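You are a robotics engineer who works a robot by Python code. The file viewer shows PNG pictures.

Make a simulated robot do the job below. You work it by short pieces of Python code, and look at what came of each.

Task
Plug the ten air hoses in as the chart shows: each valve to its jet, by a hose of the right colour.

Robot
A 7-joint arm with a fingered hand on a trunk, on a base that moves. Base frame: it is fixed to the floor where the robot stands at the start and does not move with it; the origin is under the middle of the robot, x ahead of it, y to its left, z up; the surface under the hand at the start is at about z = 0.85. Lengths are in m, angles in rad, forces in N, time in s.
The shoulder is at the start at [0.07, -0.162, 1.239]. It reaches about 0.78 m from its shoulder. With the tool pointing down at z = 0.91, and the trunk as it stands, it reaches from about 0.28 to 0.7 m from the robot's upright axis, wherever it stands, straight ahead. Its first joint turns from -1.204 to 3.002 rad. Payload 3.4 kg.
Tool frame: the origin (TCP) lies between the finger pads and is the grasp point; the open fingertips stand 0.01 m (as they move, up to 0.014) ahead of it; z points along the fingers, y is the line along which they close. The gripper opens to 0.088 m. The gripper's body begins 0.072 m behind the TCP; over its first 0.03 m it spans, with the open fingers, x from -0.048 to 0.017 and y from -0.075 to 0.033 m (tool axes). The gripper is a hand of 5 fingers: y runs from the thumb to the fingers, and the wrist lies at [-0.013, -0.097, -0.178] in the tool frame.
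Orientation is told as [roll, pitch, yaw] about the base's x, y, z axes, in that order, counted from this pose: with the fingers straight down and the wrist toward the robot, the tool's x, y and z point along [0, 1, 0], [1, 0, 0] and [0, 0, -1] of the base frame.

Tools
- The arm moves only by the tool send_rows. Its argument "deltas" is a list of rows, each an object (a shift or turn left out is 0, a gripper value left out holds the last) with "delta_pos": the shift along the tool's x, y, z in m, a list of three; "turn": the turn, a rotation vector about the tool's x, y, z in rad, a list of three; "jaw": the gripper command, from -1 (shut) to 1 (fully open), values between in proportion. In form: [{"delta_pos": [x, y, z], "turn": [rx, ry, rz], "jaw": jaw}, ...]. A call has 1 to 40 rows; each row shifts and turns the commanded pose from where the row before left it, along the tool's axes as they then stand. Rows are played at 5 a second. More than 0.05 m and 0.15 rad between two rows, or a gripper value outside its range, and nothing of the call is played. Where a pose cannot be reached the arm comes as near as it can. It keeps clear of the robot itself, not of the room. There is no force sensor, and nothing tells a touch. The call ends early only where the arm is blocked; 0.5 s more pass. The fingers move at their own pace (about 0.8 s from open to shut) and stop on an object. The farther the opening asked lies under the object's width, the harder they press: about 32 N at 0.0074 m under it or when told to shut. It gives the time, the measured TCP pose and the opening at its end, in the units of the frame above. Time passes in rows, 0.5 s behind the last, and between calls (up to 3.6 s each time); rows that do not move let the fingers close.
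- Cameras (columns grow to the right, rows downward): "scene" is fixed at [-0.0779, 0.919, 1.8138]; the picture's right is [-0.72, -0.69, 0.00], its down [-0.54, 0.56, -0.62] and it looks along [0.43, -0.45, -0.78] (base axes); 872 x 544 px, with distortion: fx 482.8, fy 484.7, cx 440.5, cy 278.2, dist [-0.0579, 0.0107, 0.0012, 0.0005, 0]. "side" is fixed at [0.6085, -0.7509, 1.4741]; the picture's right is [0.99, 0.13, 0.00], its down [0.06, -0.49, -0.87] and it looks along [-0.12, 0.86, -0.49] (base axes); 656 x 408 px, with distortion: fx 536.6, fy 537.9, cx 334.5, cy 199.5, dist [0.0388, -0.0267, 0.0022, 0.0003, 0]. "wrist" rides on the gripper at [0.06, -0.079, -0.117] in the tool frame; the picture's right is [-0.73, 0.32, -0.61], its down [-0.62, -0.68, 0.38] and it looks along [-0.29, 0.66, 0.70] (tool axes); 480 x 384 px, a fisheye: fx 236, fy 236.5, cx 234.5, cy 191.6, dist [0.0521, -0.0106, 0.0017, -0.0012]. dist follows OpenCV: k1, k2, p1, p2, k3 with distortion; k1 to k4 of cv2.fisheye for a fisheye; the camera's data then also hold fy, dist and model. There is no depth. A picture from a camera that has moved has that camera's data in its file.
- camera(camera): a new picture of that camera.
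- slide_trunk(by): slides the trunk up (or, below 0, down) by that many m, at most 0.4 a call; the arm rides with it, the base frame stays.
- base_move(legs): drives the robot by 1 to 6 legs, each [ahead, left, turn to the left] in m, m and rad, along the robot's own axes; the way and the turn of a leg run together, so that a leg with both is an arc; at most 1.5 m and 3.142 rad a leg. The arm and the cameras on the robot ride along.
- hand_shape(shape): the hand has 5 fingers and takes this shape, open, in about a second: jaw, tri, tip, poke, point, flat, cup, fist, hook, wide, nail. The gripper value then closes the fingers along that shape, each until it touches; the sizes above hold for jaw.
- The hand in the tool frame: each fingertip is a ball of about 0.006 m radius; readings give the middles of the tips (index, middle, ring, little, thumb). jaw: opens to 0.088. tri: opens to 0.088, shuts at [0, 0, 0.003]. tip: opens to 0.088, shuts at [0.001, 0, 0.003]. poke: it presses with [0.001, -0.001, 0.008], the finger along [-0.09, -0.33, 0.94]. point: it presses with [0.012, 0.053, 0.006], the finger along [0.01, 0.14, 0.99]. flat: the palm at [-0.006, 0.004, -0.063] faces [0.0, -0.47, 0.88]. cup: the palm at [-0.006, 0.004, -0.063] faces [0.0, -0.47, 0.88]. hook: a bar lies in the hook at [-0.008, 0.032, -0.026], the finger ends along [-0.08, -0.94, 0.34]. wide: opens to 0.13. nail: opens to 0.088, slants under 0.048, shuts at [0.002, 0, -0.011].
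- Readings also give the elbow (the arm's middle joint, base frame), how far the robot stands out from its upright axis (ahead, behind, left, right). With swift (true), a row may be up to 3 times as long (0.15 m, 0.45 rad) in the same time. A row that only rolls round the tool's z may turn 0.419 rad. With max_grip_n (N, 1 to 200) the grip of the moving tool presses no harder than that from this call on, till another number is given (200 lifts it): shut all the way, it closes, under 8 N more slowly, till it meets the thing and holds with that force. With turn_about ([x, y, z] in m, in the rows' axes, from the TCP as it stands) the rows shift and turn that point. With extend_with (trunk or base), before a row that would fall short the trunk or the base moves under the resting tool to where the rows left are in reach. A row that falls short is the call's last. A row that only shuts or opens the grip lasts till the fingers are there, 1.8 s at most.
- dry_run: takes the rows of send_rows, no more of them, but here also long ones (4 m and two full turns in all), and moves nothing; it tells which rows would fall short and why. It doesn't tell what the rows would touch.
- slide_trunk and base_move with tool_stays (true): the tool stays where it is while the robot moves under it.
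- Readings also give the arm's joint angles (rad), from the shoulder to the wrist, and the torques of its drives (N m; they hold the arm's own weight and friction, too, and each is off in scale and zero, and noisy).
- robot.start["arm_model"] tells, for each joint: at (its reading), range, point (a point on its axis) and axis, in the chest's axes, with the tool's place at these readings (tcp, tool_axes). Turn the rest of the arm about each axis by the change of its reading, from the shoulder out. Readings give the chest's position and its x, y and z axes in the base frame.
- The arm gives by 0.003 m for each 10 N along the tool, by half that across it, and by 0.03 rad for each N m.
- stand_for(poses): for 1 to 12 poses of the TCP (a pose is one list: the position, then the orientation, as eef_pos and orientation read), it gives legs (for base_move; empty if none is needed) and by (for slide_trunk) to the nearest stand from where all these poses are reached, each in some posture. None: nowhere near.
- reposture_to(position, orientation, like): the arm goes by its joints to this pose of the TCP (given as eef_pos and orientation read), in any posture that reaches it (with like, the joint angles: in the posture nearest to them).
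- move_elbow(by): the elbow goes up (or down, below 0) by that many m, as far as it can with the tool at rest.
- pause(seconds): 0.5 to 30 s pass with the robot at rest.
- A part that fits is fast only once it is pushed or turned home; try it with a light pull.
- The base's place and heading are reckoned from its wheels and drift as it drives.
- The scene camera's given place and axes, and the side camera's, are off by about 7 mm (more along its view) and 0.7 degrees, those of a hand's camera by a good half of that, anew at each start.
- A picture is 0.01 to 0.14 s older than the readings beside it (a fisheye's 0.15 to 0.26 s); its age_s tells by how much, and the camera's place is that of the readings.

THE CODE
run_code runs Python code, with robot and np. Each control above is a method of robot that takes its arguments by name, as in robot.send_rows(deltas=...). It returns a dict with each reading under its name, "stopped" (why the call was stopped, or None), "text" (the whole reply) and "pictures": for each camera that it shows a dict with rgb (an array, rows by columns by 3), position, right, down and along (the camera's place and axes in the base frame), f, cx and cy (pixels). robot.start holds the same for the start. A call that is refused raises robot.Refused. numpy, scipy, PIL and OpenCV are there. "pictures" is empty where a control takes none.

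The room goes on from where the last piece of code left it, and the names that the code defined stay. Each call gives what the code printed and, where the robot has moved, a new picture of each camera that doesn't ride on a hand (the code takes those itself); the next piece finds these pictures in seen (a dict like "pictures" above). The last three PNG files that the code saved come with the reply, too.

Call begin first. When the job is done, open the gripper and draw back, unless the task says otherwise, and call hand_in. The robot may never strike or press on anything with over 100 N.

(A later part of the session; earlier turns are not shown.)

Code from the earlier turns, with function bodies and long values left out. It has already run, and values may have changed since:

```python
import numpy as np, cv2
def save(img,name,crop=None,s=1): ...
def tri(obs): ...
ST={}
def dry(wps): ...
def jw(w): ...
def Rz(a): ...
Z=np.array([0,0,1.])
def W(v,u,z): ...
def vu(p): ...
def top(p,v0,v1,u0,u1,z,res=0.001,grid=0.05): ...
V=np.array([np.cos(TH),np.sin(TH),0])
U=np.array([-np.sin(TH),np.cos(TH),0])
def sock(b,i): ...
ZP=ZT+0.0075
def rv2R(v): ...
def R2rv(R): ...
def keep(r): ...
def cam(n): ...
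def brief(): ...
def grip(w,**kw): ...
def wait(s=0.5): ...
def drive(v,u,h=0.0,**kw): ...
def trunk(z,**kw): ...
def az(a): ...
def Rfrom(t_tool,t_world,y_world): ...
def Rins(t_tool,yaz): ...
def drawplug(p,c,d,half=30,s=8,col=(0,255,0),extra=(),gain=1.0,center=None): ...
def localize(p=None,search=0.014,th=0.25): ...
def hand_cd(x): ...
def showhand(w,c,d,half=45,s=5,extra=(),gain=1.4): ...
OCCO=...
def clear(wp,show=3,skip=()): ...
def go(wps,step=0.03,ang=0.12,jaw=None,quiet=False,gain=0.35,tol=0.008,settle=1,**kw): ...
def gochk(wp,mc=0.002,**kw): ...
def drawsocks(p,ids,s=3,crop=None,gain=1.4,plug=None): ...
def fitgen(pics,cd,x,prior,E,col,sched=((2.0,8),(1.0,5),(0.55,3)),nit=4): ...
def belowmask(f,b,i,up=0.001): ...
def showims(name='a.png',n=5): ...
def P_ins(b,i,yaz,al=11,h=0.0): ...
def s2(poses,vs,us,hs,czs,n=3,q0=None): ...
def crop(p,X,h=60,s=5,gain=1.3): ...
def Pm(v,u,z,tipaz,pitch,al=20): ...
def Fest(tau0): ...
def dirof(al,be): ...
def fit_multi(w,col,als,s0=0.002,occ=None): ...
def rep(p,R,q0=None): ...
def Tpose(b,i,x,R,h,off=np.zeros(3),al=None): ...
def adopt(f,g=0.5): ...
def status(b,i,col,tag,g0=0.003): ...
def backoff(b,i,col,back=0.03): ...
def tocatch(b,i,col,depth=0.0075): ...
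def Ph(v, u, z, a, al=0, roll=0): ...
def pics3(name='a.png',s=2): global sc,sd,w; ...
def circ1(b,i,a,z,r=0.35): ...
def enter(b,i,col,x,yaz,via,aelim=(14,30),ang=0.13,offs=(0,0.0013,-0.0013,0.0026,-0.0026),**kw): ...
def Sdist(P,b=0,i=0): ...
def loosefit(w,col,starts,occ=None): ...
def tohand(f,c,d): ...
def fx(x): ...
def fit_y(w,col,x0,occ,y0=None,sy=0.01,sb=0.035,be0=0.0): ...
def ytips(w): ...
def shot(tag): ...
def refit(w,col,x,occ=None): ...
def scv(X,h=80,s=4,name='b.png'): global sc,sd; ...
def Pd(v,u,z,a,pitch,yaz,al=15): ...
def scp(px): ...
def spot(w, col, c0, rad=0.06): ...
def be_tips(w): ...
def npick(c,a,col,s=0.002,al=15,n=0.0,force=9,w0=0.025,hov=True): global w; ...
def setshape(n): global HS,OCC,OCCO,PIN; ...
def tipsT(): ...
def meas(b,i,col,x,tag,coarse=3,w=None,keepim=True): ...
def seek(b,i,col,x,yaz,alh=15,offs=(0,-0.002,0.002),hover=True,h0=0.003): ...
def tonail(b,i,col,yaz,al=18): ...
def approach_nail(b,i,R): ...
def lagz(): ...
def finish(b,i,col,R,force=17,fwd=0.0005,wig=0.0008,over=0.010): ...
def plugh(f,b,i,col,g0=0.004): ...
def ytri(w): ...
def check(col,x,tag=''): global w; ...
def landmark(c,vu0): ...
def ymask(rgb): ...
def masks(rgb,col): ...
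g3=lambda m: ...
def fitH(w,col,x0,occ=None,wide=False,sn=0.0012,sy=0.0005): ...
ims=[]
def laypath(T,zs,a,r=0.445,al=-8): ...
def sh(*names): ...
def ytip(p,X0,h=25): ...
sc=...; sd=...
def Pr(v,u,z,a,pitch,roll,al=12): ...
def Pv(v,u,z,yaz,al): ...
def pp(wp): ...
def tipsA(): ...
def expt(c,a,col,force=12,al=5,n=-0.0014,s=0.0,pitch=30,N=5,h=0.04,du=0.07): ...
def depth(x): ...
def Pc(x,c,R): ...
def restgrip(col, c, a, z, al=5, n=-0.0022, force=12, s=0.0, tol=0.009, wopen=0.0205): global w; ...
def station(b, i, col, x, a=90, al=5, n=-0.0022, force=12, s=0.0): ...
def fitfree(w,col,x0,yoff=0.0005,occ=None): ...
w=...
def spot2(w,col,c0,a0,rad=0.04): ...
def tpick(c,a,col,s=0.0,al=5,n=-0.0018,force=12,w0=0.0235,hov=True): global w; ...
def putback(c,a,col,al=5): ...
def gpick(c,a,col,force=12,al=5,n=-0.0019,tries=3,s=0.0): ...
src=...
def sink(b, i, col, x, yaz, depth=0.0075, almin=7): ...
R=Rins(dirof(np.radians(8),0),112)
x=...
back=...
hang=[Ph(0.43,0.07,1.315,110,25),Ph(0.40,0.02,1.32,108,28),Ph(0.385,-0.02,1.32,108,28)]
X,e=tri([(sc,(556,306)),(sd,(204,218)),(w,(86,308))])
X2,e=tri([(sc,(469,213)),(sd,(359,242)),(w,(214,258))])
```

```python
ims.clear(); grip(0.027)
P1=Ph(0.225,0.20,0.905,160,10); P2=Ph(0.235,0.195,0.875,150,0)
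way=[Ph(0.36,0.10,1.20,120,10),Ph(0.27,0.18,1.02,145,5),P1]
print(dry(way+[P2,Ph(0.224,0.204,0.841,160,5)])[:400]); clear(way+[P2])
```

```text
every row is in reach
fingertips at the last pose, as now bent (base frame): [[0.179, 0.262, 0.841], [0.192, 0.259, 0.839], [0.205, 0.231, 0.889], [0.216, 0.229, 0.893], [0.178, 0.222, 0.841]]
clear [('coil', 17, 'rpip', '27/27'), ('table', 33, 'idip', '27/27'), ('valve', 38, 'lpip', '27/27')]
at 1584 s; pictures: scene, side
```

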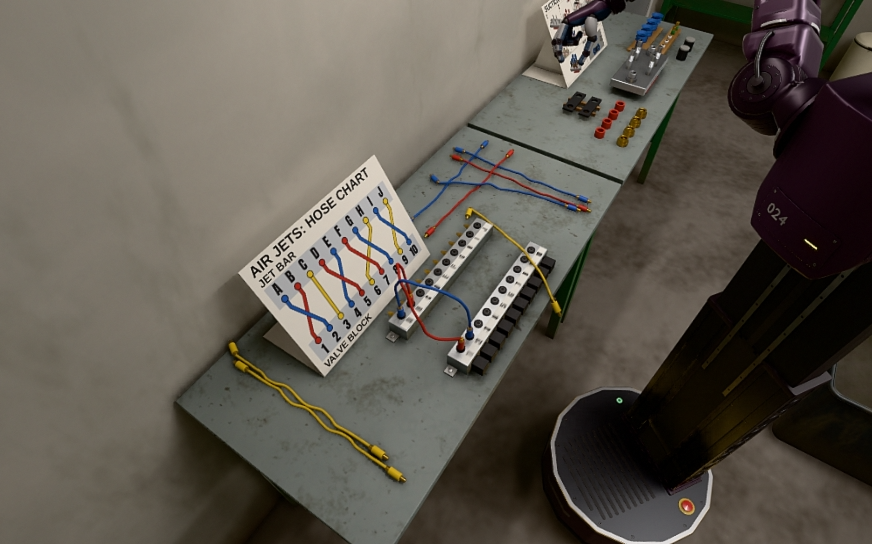

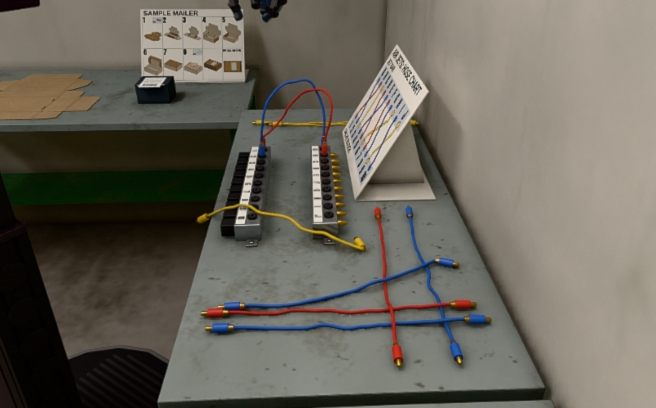

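```python
src='''
def fit3d(pics,c,a,pitch,col):
    def cd(x): return W(*x[:3]),az(np.degrees(x[3]))*np.cos(x[4])-Z*np.sin(x[4])
    x0=np.r_[vu(c),np.radians([a,pitch])]; P=[]
    for p in pics: q=dict(p); q['occ']=OCCO if 'tp' in p else None; P.append(q)
    x,e=fitgen(P,cd,x0,lambda x:(x-x0)/[0.02,0.02,0.02,1,1],[5e-5,5e-5,5e-5,3e-3,3e-3],col,((3,14),(2.0,8),(1.0,5),(0.55,3)),nit=6)
    c,d=cd(x); print('fit3d',vu(c).round(4),np.degrees(x[3:]).round(1),'r%.2f'%e); return c,d,np.degrees(x[3]),np.degrees(x[4])
'''
open('/workdir/runs/start0/lib51.py','w').write(src); exec(src)
go(way[:2],step=0.04,quiet=True,settle=0)
PI=[]
for P in (Ph(0.225,0.27,0.90,160,10),Ph(0.25,0.16,0.93,135,-5),Ph(0.228,0.20,0.885,158,3)):
    gochk([P],step=0.025,quiet=True,settle=4); PI.append(cam('wrist'))
c,d,a,pit=fit3d(PI,W(0.224,0.204,0.841),150,35,'y')
save(np.hstack([drawplug(p,c,d,40,5,gain=1.3) for p in PI]),'b.png'); save(PI[-1]['rgb'],'a.png',None,2)
```

```text
fit3d [0.222  0.2028 0.8414] [156.2  33.6] r0.20
at 1593 s; pictures: scene, side, b.png, a.png
```

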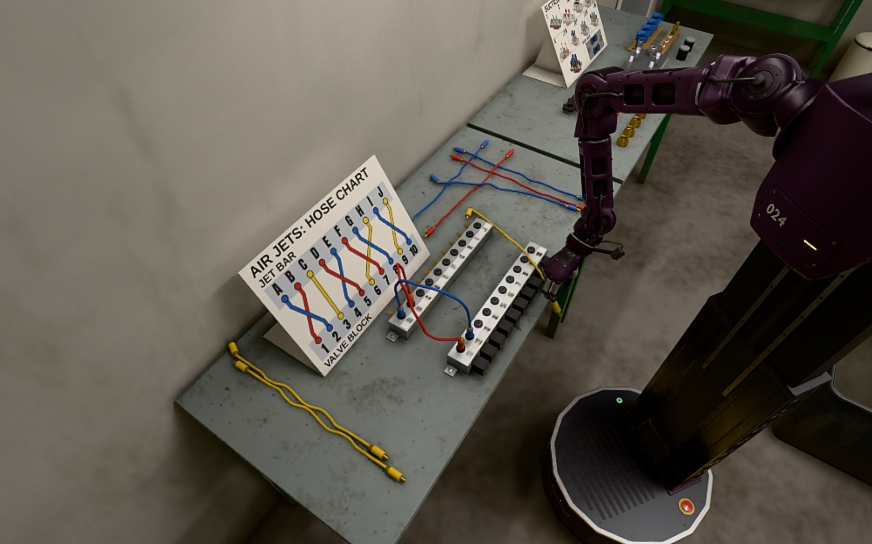

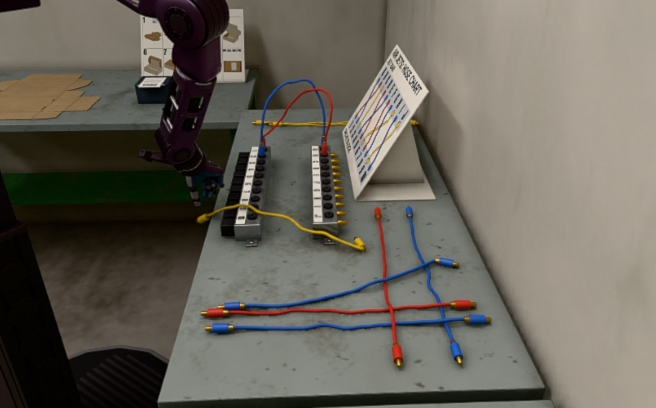

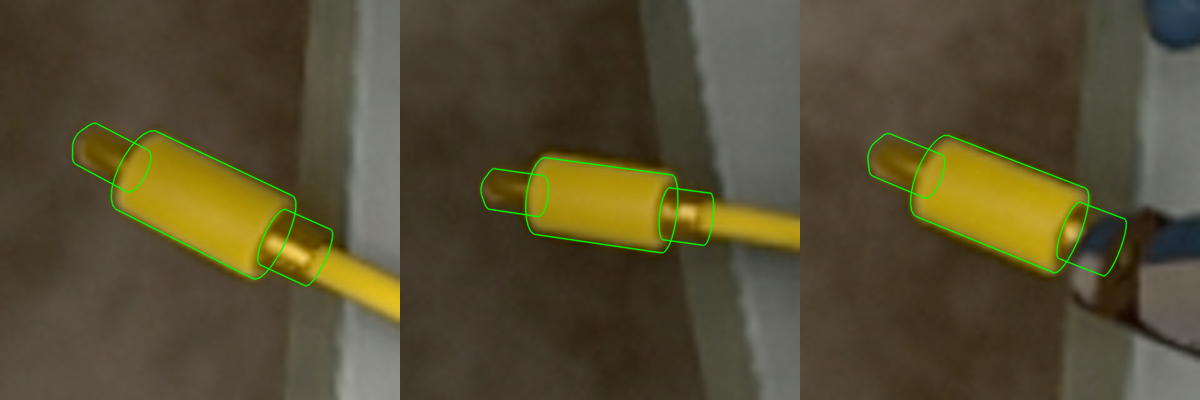

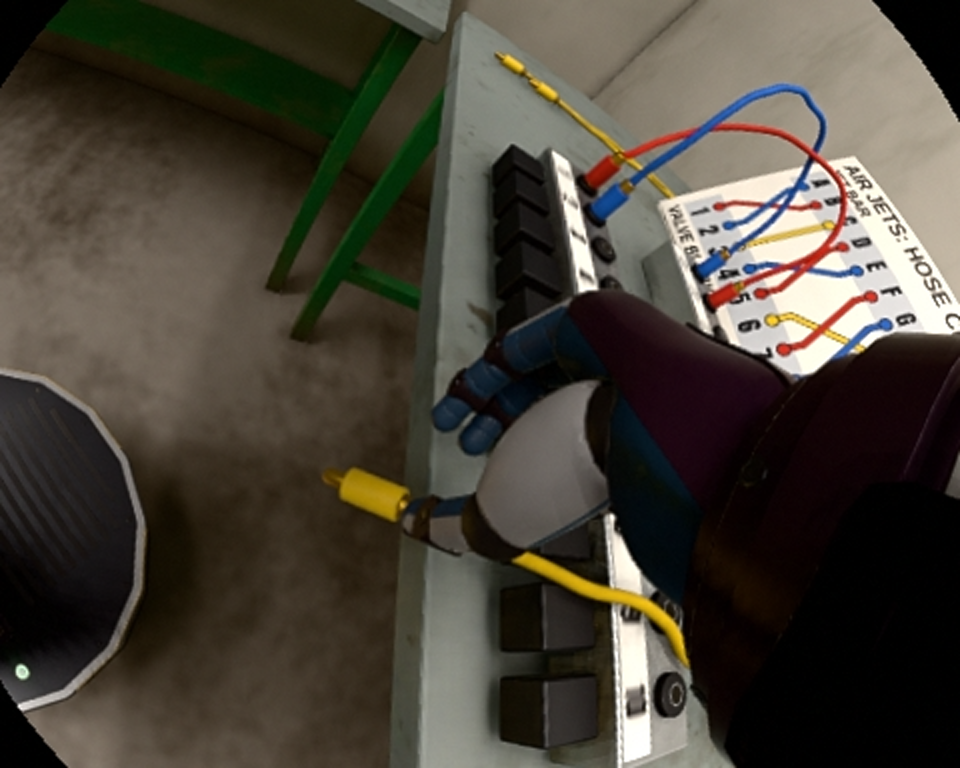

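```python
ims.clear()
def Pg(c,d,al,n=0.0,s=0.0,y=0.0,yaw=0):
    a=np.degrees(np.arctan2(d@U,d@V)); R=Rz(np.radians(yaw))@Rfrom(dirof(np.radians(al),0),d,az(a-90)); return Pc(np.array([s,n,y,np.radians(al),0]),c,R)
G=Pg(c,d,35,-0.001,0.0,0.0,4)
go([(G[0]+0.02*Z,G[1]),(G[0]+0.012*Z,G[1])],step=0.012,quiet=True,settle=3,jaw=jw(0.024)); w=cam('wrist'); PI.append(w)
c,d,a,pit=fit3d(PI,c,a,pit,'y'); G=Pg(c,d,35,-0.001,0.0,0.0,4)
go([G],step=0.005,quiet=True,settle=3); w=cam('wrist'); xp=tohand(w,c,d); print(fx(xp)); ims.append(showhand(w,*hand_cd(xp),40,8))
c1,d1,_,_=fit3d([w],c,a,pit,'y'); xp1=tohand(w,c1,d1); print(fx(xp1))
save(np.hstack(ims),'b.png'); print(tipsA(),brief())
```

```text
fit3d [0.2211 0.2027 0.8434] [156.1  33.5] r0.21
[-0.2 -0.6  1.4] [34.9  3.3]
fit3d [0.2235 0.2047 0.837 ] [157.9  32. ] r0.15
[1.9 5.6 4.1] [33.3  1.8]
[[  7.4  18.2   3.9]
 [ -6.8  18.2   4.8]
 [-20.7  -6.2 -47.2]
 [-31.   -5.7 -52.4]
 [  0.  -19.8   2.7]] t1596 vuz[0.2207, 0.2012, 0.8465] w0.0219 q[0.54, 1.01, -2.09, 1.52, -1.03, -0.68, 2.46] elb[0.27, 0.06, 1.27] base[-0.146, 0.178, 0.943] cz1.440
at 1596 s; pictures: scene, side, b.png
```

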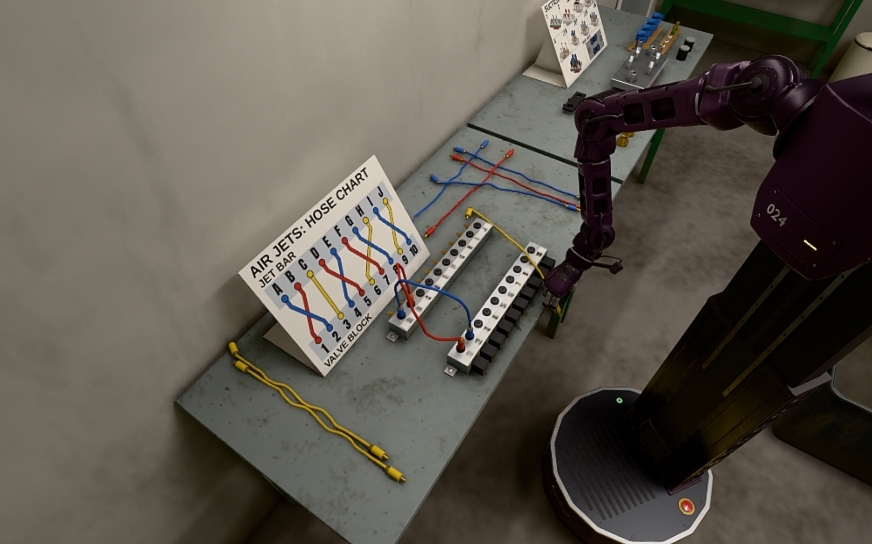

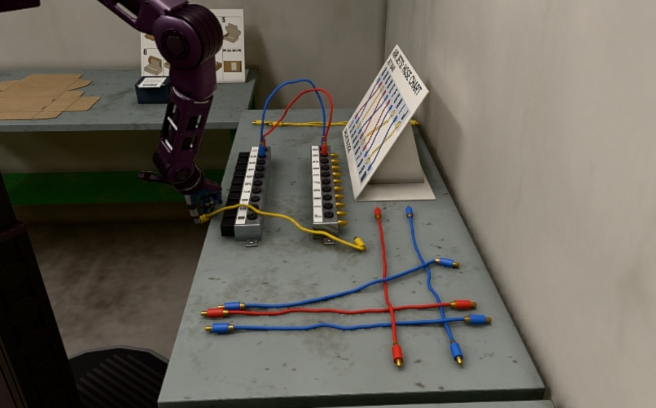

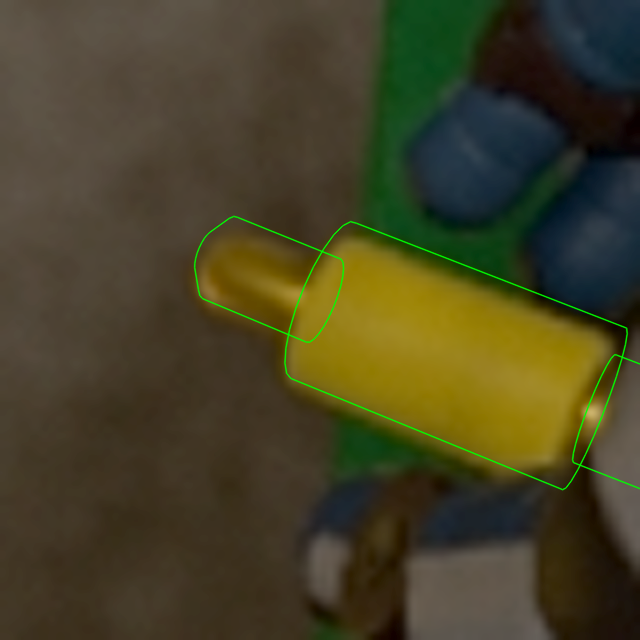

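```python
ims.clear()
c,d,a,pit=fit3d(PI[:3]+[w,w],W(0.222,0.2028,0.8414),156,33.5,'y'); xp=tohand(w,c,d); print(fx(xp))
G=Pg(c,d,35,-0.0012,0.0,0.0,4); dd=G[0]-w['tp']; print(vu(dd)*1000)
go([(ST['p']+dd,ST['R'])],step=0.004,quiet=True,gain=0,settle=3); w=cam('wrist'); xp=tohand(w,c,d); print(fx(xp)); ims.append(showhand(w,*hand_cd(xp),40,4))
keep(robot.send_rows(deltas=[{'jaw':-1},{'jaw':-1},{},{}],max_grip_n=5)); x=xp
for k,F in enumerate((5,12,12,12)):
    if k: keep(robot.send_rows(deltas=[{'jaw':-1},{},{},{}],max_grip_n=F))
    w=cam('wrist'); x=fitfree(w,'y',x); print(F,fx(x),'r%.2f'%ST['he'],w['w'],depth(x),tipsA()[[0,1,4]].tolist()); ims.append(showhand(w,*hand_cd(x),40,4))
showims('b.png')
```

```text
fit3d [0.2219 0.2029 0.8407] [156.1  33.5] r0.18
[0.7 2.1 1.8] [34.9  3.3]
[ 1.8135  1.3528 -3.1057]
[-1.2 -0.1  0.4] [34.9  3.4]
5 [ 4.9  6.2 -0.9] [47.7  4.1] r0.43 0.0056 [-12.3  -1.3  -8.7] [[7.2, 1.1, 2.5], [-6.8, 11.3, 3.4], [1.6, -9.4, 1.7]]
12 [-0.8 39.3  0.2] [11.7  2.5] r0.34 0.0001 [-40.5 -39.4 -40.6] [[7.8, 1.1, 3.9], [-6.3, 2.6, 2.2], [0.5, -2.5, 2.3]]
12 [14.9 42.8  1.6] [31.1  1.8] r0.31 0.0001 [-47.  -41.  -44.7] [[7.1, 2.5, 3.0], [-6.4, 3.8, 1.9], [0.2, -0.9, 1.5]]
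12 [25.3 43.1  1.6] [40.9  4.8] r0.32 0.0001 [-48.2 -40.2 -44.8] [[7.1, 2.5, 3.0], [-6.4, 3.8, 1.9], [0.2, -0.9, 1.5]]
at 1602 s; pictures: scene, side, b.png
```

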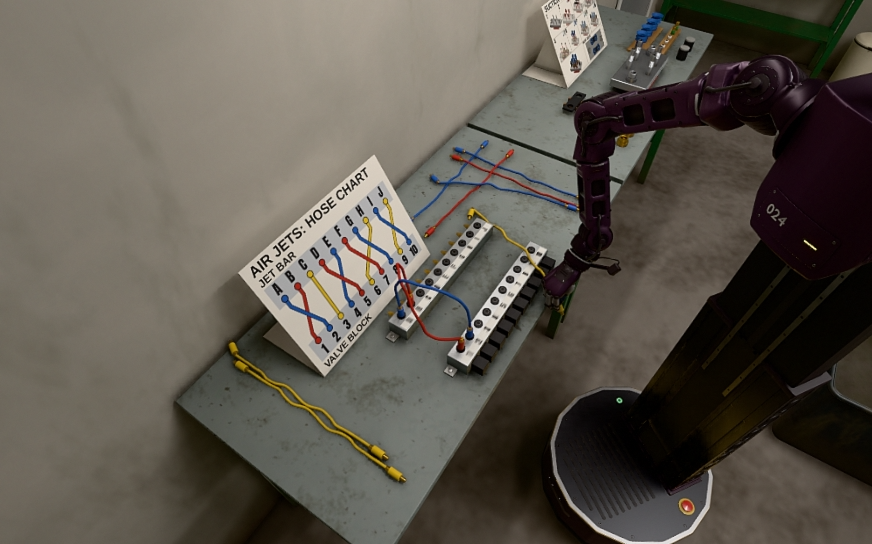

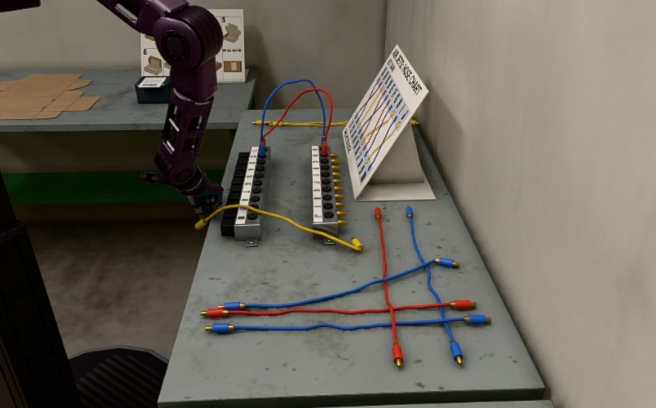

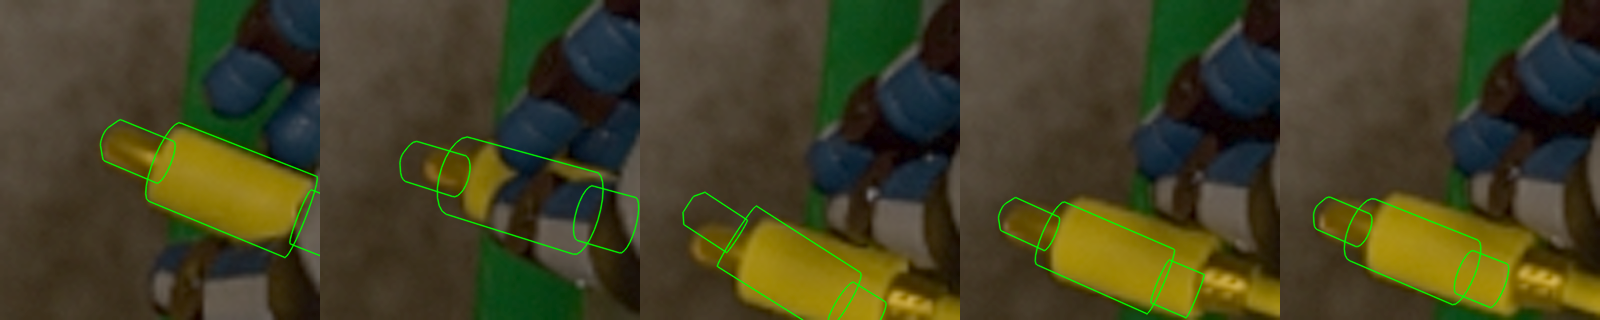

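```python
ims.clear()
go([(ST['p']+0.03*Z,ST['R']),Ph(0.24,0.19,0.95,150,0)],step=0.015,quiet=True,settle=0); grip(0.027)
pk=Ph(0.555,0.06,0.858,100,5); hv=Ph(0.555,0.045,0.90,100,5)
print(dry([Ph(0.40,0.10,0.99,120,5),hv,pk])[:300])
sc=cam('scene'); sd=cam('side'); save(np.hstack([top(sc,0.44,0.68,-0.06,0.2,ZP,0.0005),top(sd,0.44,0.68,-0.06,0.2,ZP,0.0005)]),'b.png')
```

```text
would fall short: row 2, 3 (row 2: the arm is stretched; short by 0.017 m and 0.035 rad; the last pose is in reach with the trunk moved by -0.15 m; with extend_with the robot looks for a place from which the rows are in reach)
fingertips at the last pose, as now bent (base frame): [[0.547, 0.166, 0.
at 1605 s; pictures: scene, side, b.png
```

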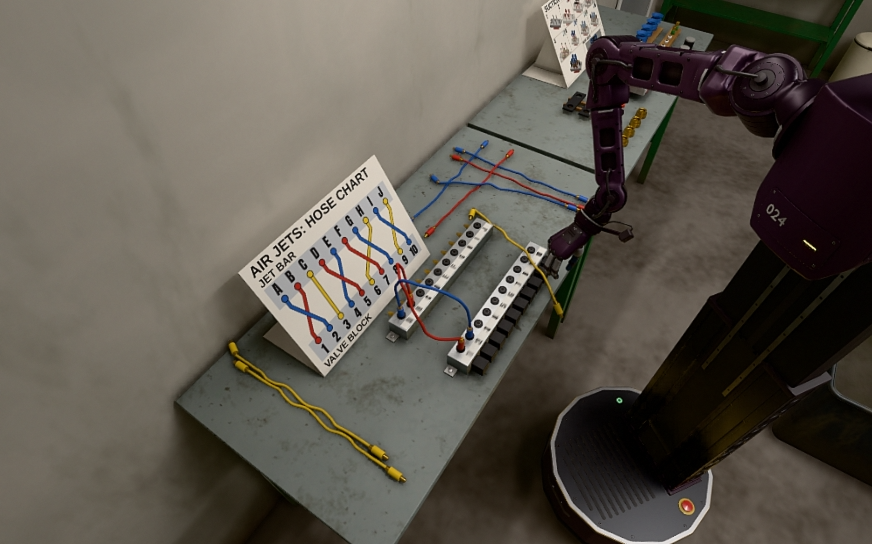

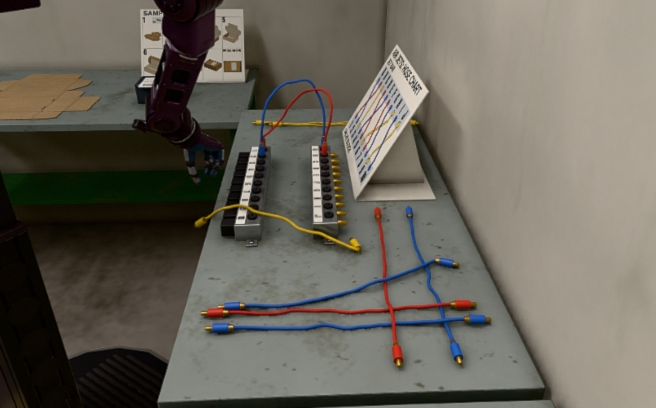

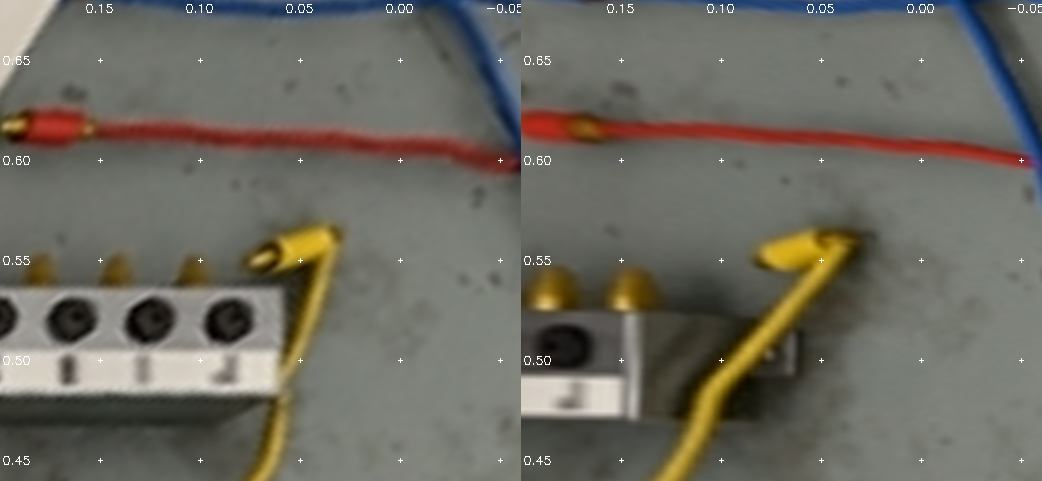

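```python
ims.clear()
X,e=tri([(sc,(557,309)),(sd,(200,224))]); print(vu(X).round(4),e)
PI=[]
for P in (Ph(0.22,0.27,0.90,160,10),Ph(0.245,0.16,0.93,135,-5),Ph(0.222,0.202,0.885,158,-10)):
    gochk([P],step=0.025,quiet=True,settle=4); PI.append(cam('wrist'))
c,d,a,pit=fit3d(PI,W(0.216,0.206,0.834),156,40,'y')
G=Pg(c,d,5,-0.0015,0.0,0.0,0); print(dry([(G[0]-0.03*G[1][:,2],G[1]),G])[:200]); clear([(G[0]-0.03*G[1][:,2],G[1]),G])
save(np.hstack([drawplug(p,c,d,40,5,gain=1.3) for p in PI]),'b.png')
```

```text
[0.2177 0.201  0.8284] [array([0.3, 0.1]), array([ 0.3, -0. ])]
fit3d [0.2173 0.2004 0.8309] [157.9  36. ] r0.19
every row is in reach
fingertips at the last pose, as now bent (base frame): [[0.173, 0.257, 0.825], [0.185, 0.255, 0.832], [0.166, 0.233, 0.882], [0.17, 0.231, 0.891], [0.169, 0.218, 0.83]]
clear [('table', 15, 'idip', '2/2'), ('coil', 37, 'lpip', '2/2'), ('valve', 71, 'lpip', '2/2')]
at 1611 s; pictures: scene, side, b.png
```

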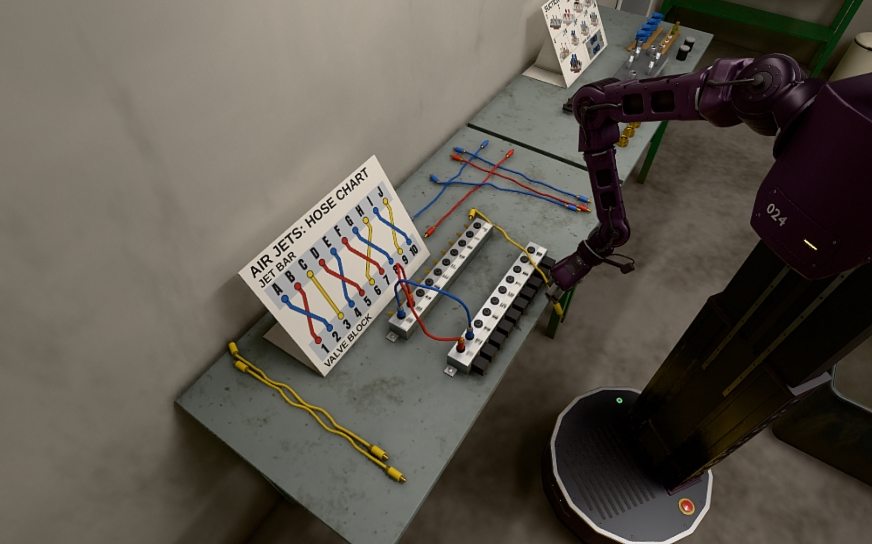

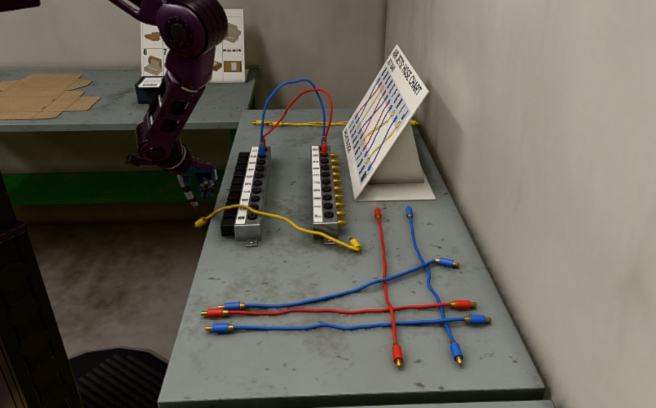

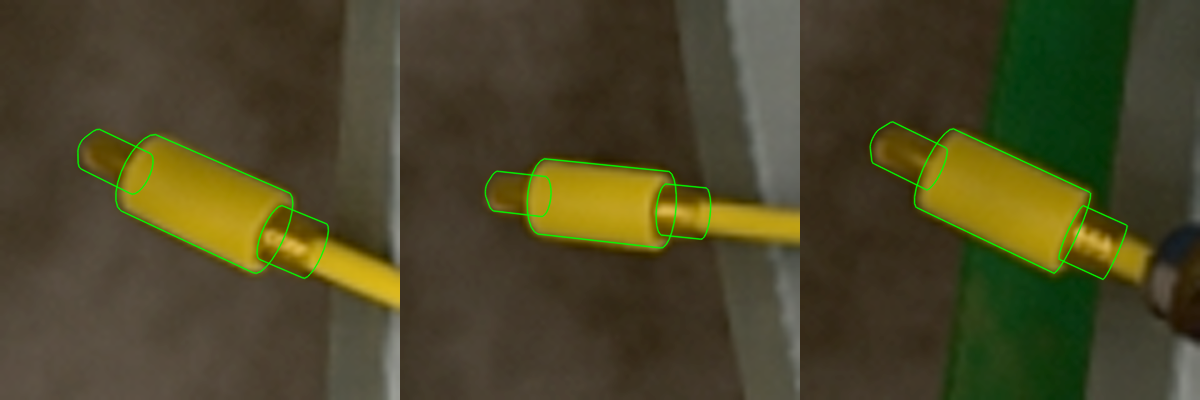

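```python
ims.clear()
G=Pg(c,d,5,-0.0018,0.0,0.0,0); zt=G[1][:,2]
go([(G[0]-0.035*zt,G[1]),(G[0]-0.012*zt,G[1])],step=0.015,quiet=True,settle=1,jaw=jw(0.025))
go([G],step=0.005,quiet=True,settle=3); w=cam('wrist')
c,d,a,pit=fit3d(PI+[w,w],c,a,pit,'y'); xp=tohand(w,c,d); print(fx(xp)); ims.append(showhand(w,*hand_cd(xp),40,4))
G=Pg(c,d,5,-0.0018,0.0,0.0,0); dd=G[0]-w['tp']
go([(ST['p']+dd,ST['R'])],step=0.004,quiet=True,gain=0,settle=3); w=cam('wrist'); xp=tohand(w,c,d); print(fx(xp)); ims.append(showhand(w,*hand_cd(xp),40,4))
keep(robot.send_rows(deltas=[{'jaw':-1},{'jaw':-1},{},{}],max_grip_n=5)); x=xp
for k,F in enumerate((5,10)):
    if k: keep(robot.send_rows(deltas=[{'jaw':-1},{},{},{}],max_grip_n=F))
    w=cam('wrist'); x=fitfree(w,'y',x); print(F,fx(x),'r%.2f'%ST['he'],w['w'],depth(x),tipsA()[[0,1,4]].tolist()); ims.append(showhand(w,*hand_cd(x),40,4))
mv=[Pr(0.222,0.195,0.875,158,20,0,5),Pr(0.24,0.16,0.92,160,3,0,5),Pr(0.275,0.05,0.92,160,0,0,5),Pr(0.305,-0.02,0.90,150,0,0,5),Pr(0.31,-0.025,0.8595,150,0,0,5)]
print(dry(mv)[:200]); clear(mv)
showims('b.png')
```

```text
fit3d [0.2176 0.2    0.8314] [158.3  37.4] r0.17
[-1.8 -2.3  0.1] [ 6.4 -0.5]
[-0.5 -1.4  0.2] [ 6.3 -0.5]
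5 [-0.6  0.  -2.4] [11.7  1.4] r0.12 0.0106 [-1.4  0.6 -1.7] [[7.0, 8.3, 3.7], [-6.5, 8.8, 2.9], [-0.1, -14.5, 1.9]]
10 [-0.6 -0.1 -2.4] [10.1  1.7] r0.11 0.0095 [-1.   0.6 -1.5] [[7.0, 8.3, 3.7], [-6.5, 8.8, 2.9], [-0.1, -14.5, 1.9]]
every row is in reach
fingertips at the last pose, as now bent (base frame): [[0.299, 0.041, 0.86], [0.312, 0.036, 0.859], [0.325, 0.017, 0.914], [0.334, 0.013, 0.918], [0.297, 0.017, 0.86]]
clear [('table', 17, 'thip', '22/22'), ('coil', 36, 'rpip', '0/22'), ('valve', 45, 'idip', '14/22')]
at 1617 s; pictures: scene, side, b.png
```

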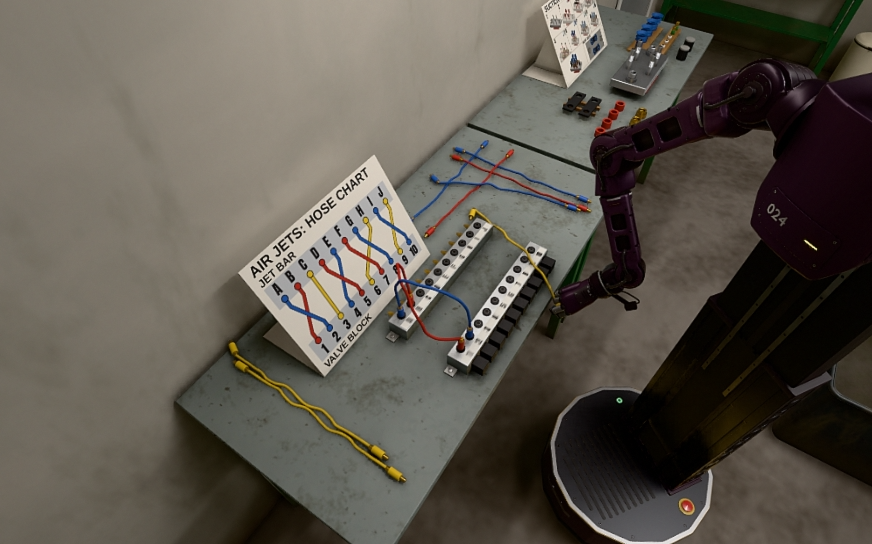

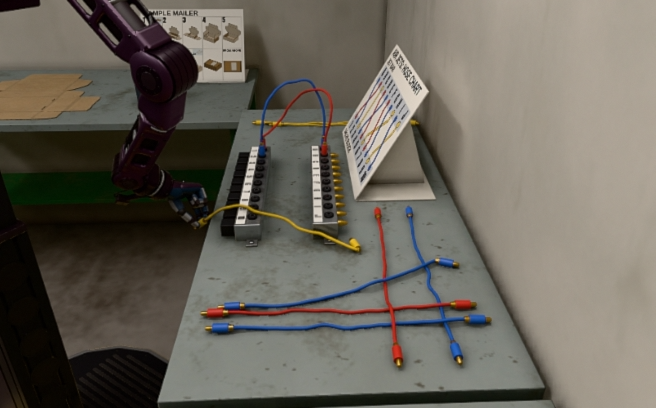

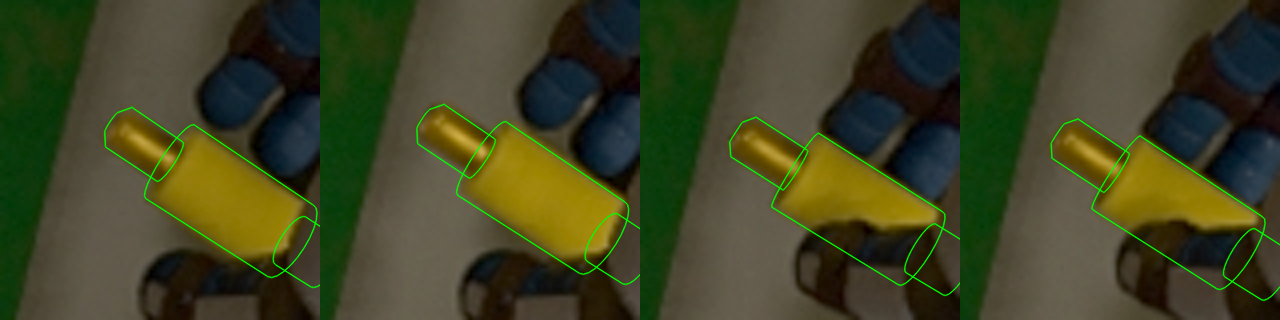

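```python
ims.clear()
keep(robot.send_rows(deltas=[{'jaw':jw(v_)} for v_ in (0.013,0.017,0.021,0.023)]+[{}]))
go([(ST['p']+0.0022*ST['R'][:,2]-0.0012*ST['R'][:,1],ST['R'])],quiet=True,gain=0,settle=3)
w=cam('wrist'); xp=tohand(w,c,d); print(fx(xp)); ims.append(showhand(w,*hand_cd(xp),40,4))
keep(robot.send_rows(deltas=[{'jaw':-1},{'jaw':-1},{},{}],max_grip_n=5))
for k,F in enumerate((5,10)):
    if k: keep(robot.send_rows(deltas=[{'jaw':-1},{}],max_grip_n=F))
    w=cam('wrist'); x=fitfree(w,'y',x); print(F,fx(x),'r%.2f'%ST['he'],w['w'],depth(x),tipsA()[[0,1,4]].tolist()); ims.append(showhand(w,*hand_cd(x),40,4))
if ST['he']<0.2 and x[1]<-0.001:
    go(mv[:4],step=0.025,quiet=True,settle=0); go(mv[4:],step=0.012,quiet=True,settle=1,gain=0)
    w=cam('wrist'); x=fitfree(w,'y',x); print(fx(x),'r%.2f'%ST['he'],w['w'])
    keep(robot.send_rows(deltas=[{'jaw':jw(v_)} for v_ in (0.013,0.018,0.023,0.027)]+[{}],max_grip_n=12))
    go([Ph(0.31,-0.025,0.92,150,5)],step=0.02,quiet=True,settle=2)
pics3('a.png'); showims('b.png')
```

```text
[-1.9 -1.8  1.2] [ 6.3 -0.5]
5 [-0.5 -2.3 -1.3] [10.8  1.6] r0.11 0.0091 [0.5 4.4 2. ] [[7.1, 9.8, 3.1], [-7.2, 9.7, 4.4], [-0.5, -13.4, 3.2]]
10 [-0.6 -2.7 -1.2] [10.8  1.2] r0.11 0.0075 [1.4 4.9 2.4] [[8.7, 9.9, 3.9], [-7.2, 9.7, 4.4], [-0.5, -13.4, 3.2]]
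[-0.5 -2.9 -1.7] [8.8 0.6] r0.13 0.0072
at 1634 s; pictures: scene, side, a.png, b.png
```

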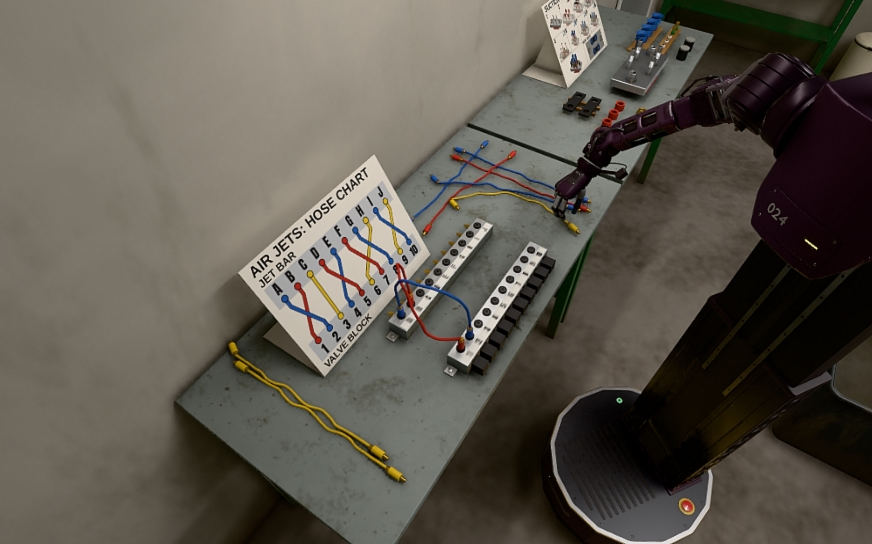

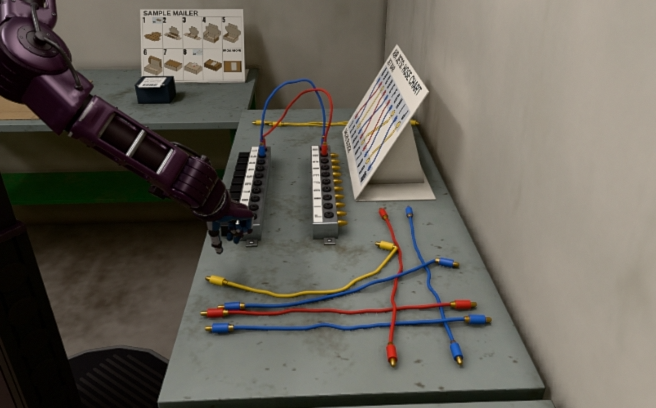

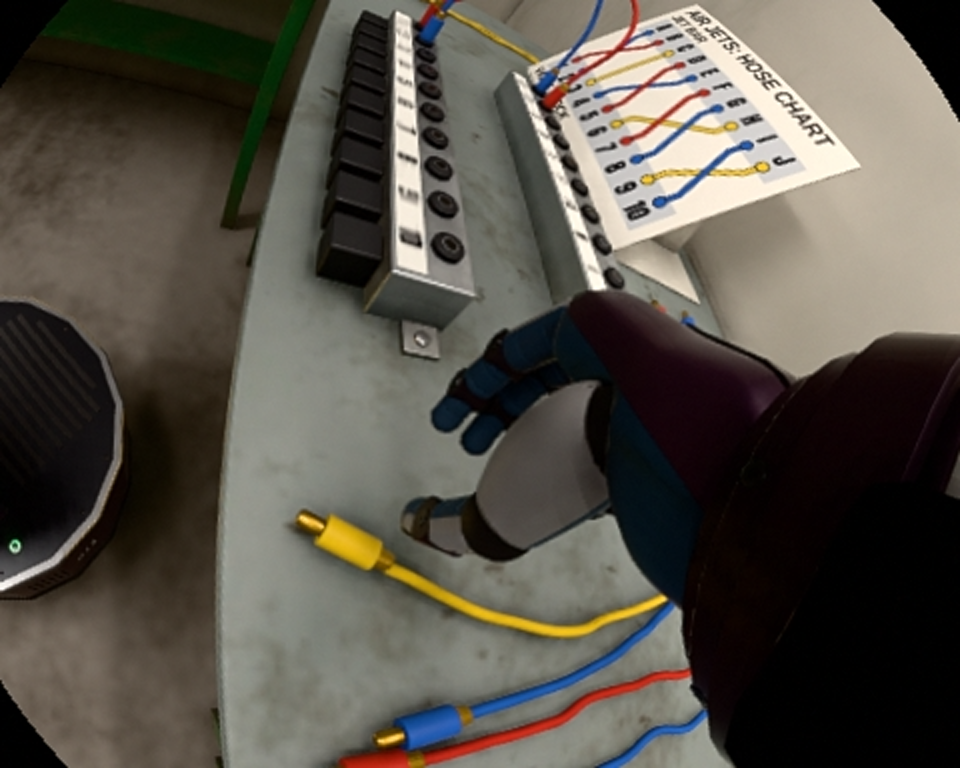

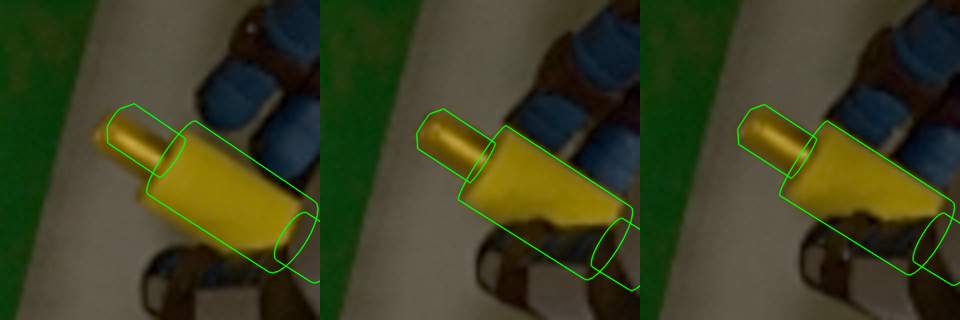

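```python
save(np.hstack([top(sc,0.50,0.72,-0.08,0.16,ZP,0.0005),top(sd,0.50,0.72,-0.08,0.16,ZP,0.0005)]),'b.png')
poses=[Ph(0.612,0.05,0.858,155,5),Pr(0.45,0.10,0.97,160,30,0,5),Pr(0.36,0.30,0.98,185,70,0,5),P_ins(0,2,105,13,0.0)]
r=s2(poses,[-0.1,-0.05,0.0,0.03],[-0.1,0.0,0.1,0.2],[0.4,0.7,1.0],[1.36,1.44],5,ST['q']); print(r if r is None else r[:2])
```

```text
0.23 [0.03 0.2  0.7  1.36] [0.1, 0.9, -0.2, 0.8, -1.2, 0.9, 1.7] [-0.3, 0.4, -0.9, 1.7, -1.6, -0.7, 0.4] elb [0.21, 0.01, 1.07]
   0.15 [0.03 0.2  0.4  1.36] [0.6, 0.7, -0.5, 0.6, -1.4, 1.0, 1.7] [-0.4, 0.1, -0.6, 1.6, -2.3, -0.2, 0.8] elb [0.09, 0.03, 1.06]
   -0.06 [0.03 0.1  0.7  1.44] [0.4, 0.6, -0.3, 0.3, -1.3, 0.9, 1.5] [-0.1, -0.0, -0.7, 1.0, -2.3, -0.6, 0.9] elb [0.17, 0.04, 1.13]
   -0.14 [0.   0.1  0.7  1.36] [0.3, 0.8, -0.4, 0.8, -1.4, 0.8, 1.9] [-0.5, -0.4, -0.0, 2.1, -2.9, 0.4, 1.2] elb [-0.01, 0.04, 1.1]
   -0.21 [0.   0.2  0.4  1.36] [0.7, 0.6, -0.5, 0.3, -1.5, 1.1, 1.6] [0.7, 0.6, -0.5, 0.3, -1.5, 1.1, 1.6] elb [0.37, 0.0, 1.18]
[(np.float64(0.2336739262164328), (0.03, 0.2, 0.7, 1.36), [array([ 0.0583,  0.9452, -0.2107,  0.762 , -1.177 ,  0.9239,  1.674 ]), array([-0.9001,  1.7597, -0.4838,  2.2796, -0.7769, -0.887 ,  1.6548]), array([-0.4277,  0.6622, -0.7834,  2.2481, -1.0939, -0.8966,  0.1067]), array([-0.2538,  0.4186, -0.8757,  1.7244, -1.6207, -0.6954,  0.4373])]), (np.float64(0.15340922638259774), (0.03, 0.2, 0.4, 1.36), [array([ 0.5562,  0.7025, -0.5294,  0.5972, -1.4361,  1.0026,  1.7021]), array([-0.4985,  0.8306, -0.0099,  2.245 , -2.6056,  0.814 ,  2.7233]), array([-0.6613, -0.1221, -0.228 ,  2.1815, -2.7089,  0.4137,  1.1296]), array([-0.3506,  0.115 , -0.6307,  1.6388, -2.2975, -0.1723,  0.7791])])]
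at 1634 s; pictures: b.png
```

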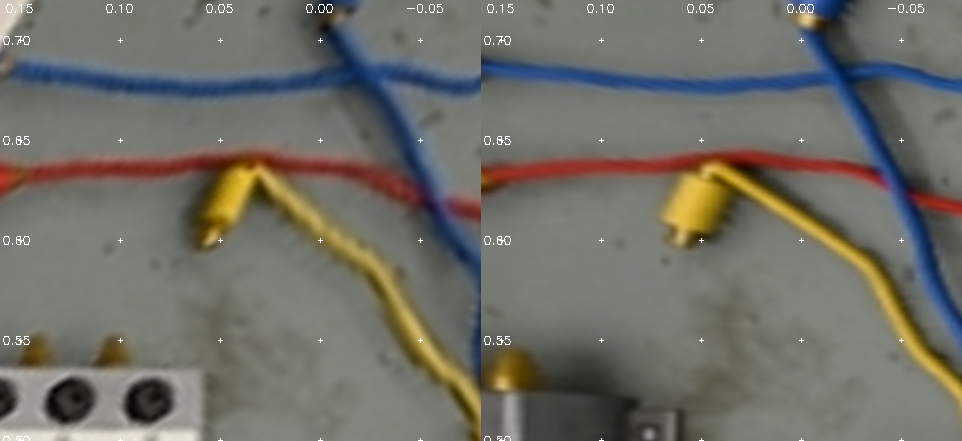

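```python
ims.clear()
go([Ph(0.33,0.05,1.04,150,5)],step=0.035,quiet=True,settle=0)
drive(0.03,0.2,0.7); trunk(1.36)
w=localize()
hv=Ph(0.612,0.055,0.895,150,5); t=dry([Ph(0.58,0.04,0.95,150,5),hv]); print(t[:200]); print(brief())
gochk([Ph(0.58,0.04,0.95,150,5),hv],step=0.025,quiet=True,settle=3)
pics3('a.png'); c,d,a,e=spot2(w,'y',W(0.62,0.049,ZP),148,0.035); save(drawplug(w,c,d,45,8),'b.png')
mv=[Ph(0.61,0.055,0.875,148,5),Ph(0.56,0.03,0.915,145,5),Ph(0.46,0.08,0.925,125,5),Ph(0.42,0.22,0.915,103,5),Ph(0.412,0.335,0.895,98,5),Ph(0.412,0.335,0.8595,98,5)]
print(dry(mv)[:200]); clear(mv)
```

```text
drive t1638 vuz[0.4565, -0.0293, 1.0445] w0.0250 q[-1.18, 0.74, 0.77, 1.81, -1.44, 0.68, 2.33] elb[0.18, -0.17, 1.34] base[0.024, 0.204, 0.714] cz1.439 
trunk t1640 vuz[0.4552, -0.0289, 0.9661] w0.0250 q[-1.18, 0.74, 0.77, 1.81, -1.44, 0.68, 2.33] elb[0.18, -0.17, 1.26] base[0.024, 0.204, 0.714] cz1.361 
localize n 7 good 7 shift [ 1.7 -4.3  0.1] yaw -0.0044 tilt [0.0013 0.0013] res 0.08
every row is in reach
fingertips at the last pose, as now bent (base frame): [[0.587, 0.181, 0.895], [0.601, 0.176, 0.895], [0.609, 0.147, 0.942], [0.617, 0.143, 0.948], [0.58, 0.142, 0.895]]
t1640 vuz[0.4568, -0.0331, 0.9661] w0.0250 q[-1.18, 0.74, 0.77, 1.81, -1.44, 0.68, 2.33] elb[0.18, -0.17, 1.26] base[0.027, 0.201, 0.71] cz1.361 
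spot [0.6305 0.0291 0.8578] 236.6 r0.51 887
would fall short: row 4, 5, 6 (row 4: joint 3, 5 at its end (1 is at the shoulder); short by 0.047 m and 0.122 rad; another posture of the arm reaches the last pose; with extend_with the robot looks f
clear [('valve', 9, 'thmcp', '34/34'), ('jet', 9, 'ipip', '34/34'), ('vsock', 11, 'thmcp', '34/34')]
at 1643 s; pictures: scene, side, a.png, b.png
```

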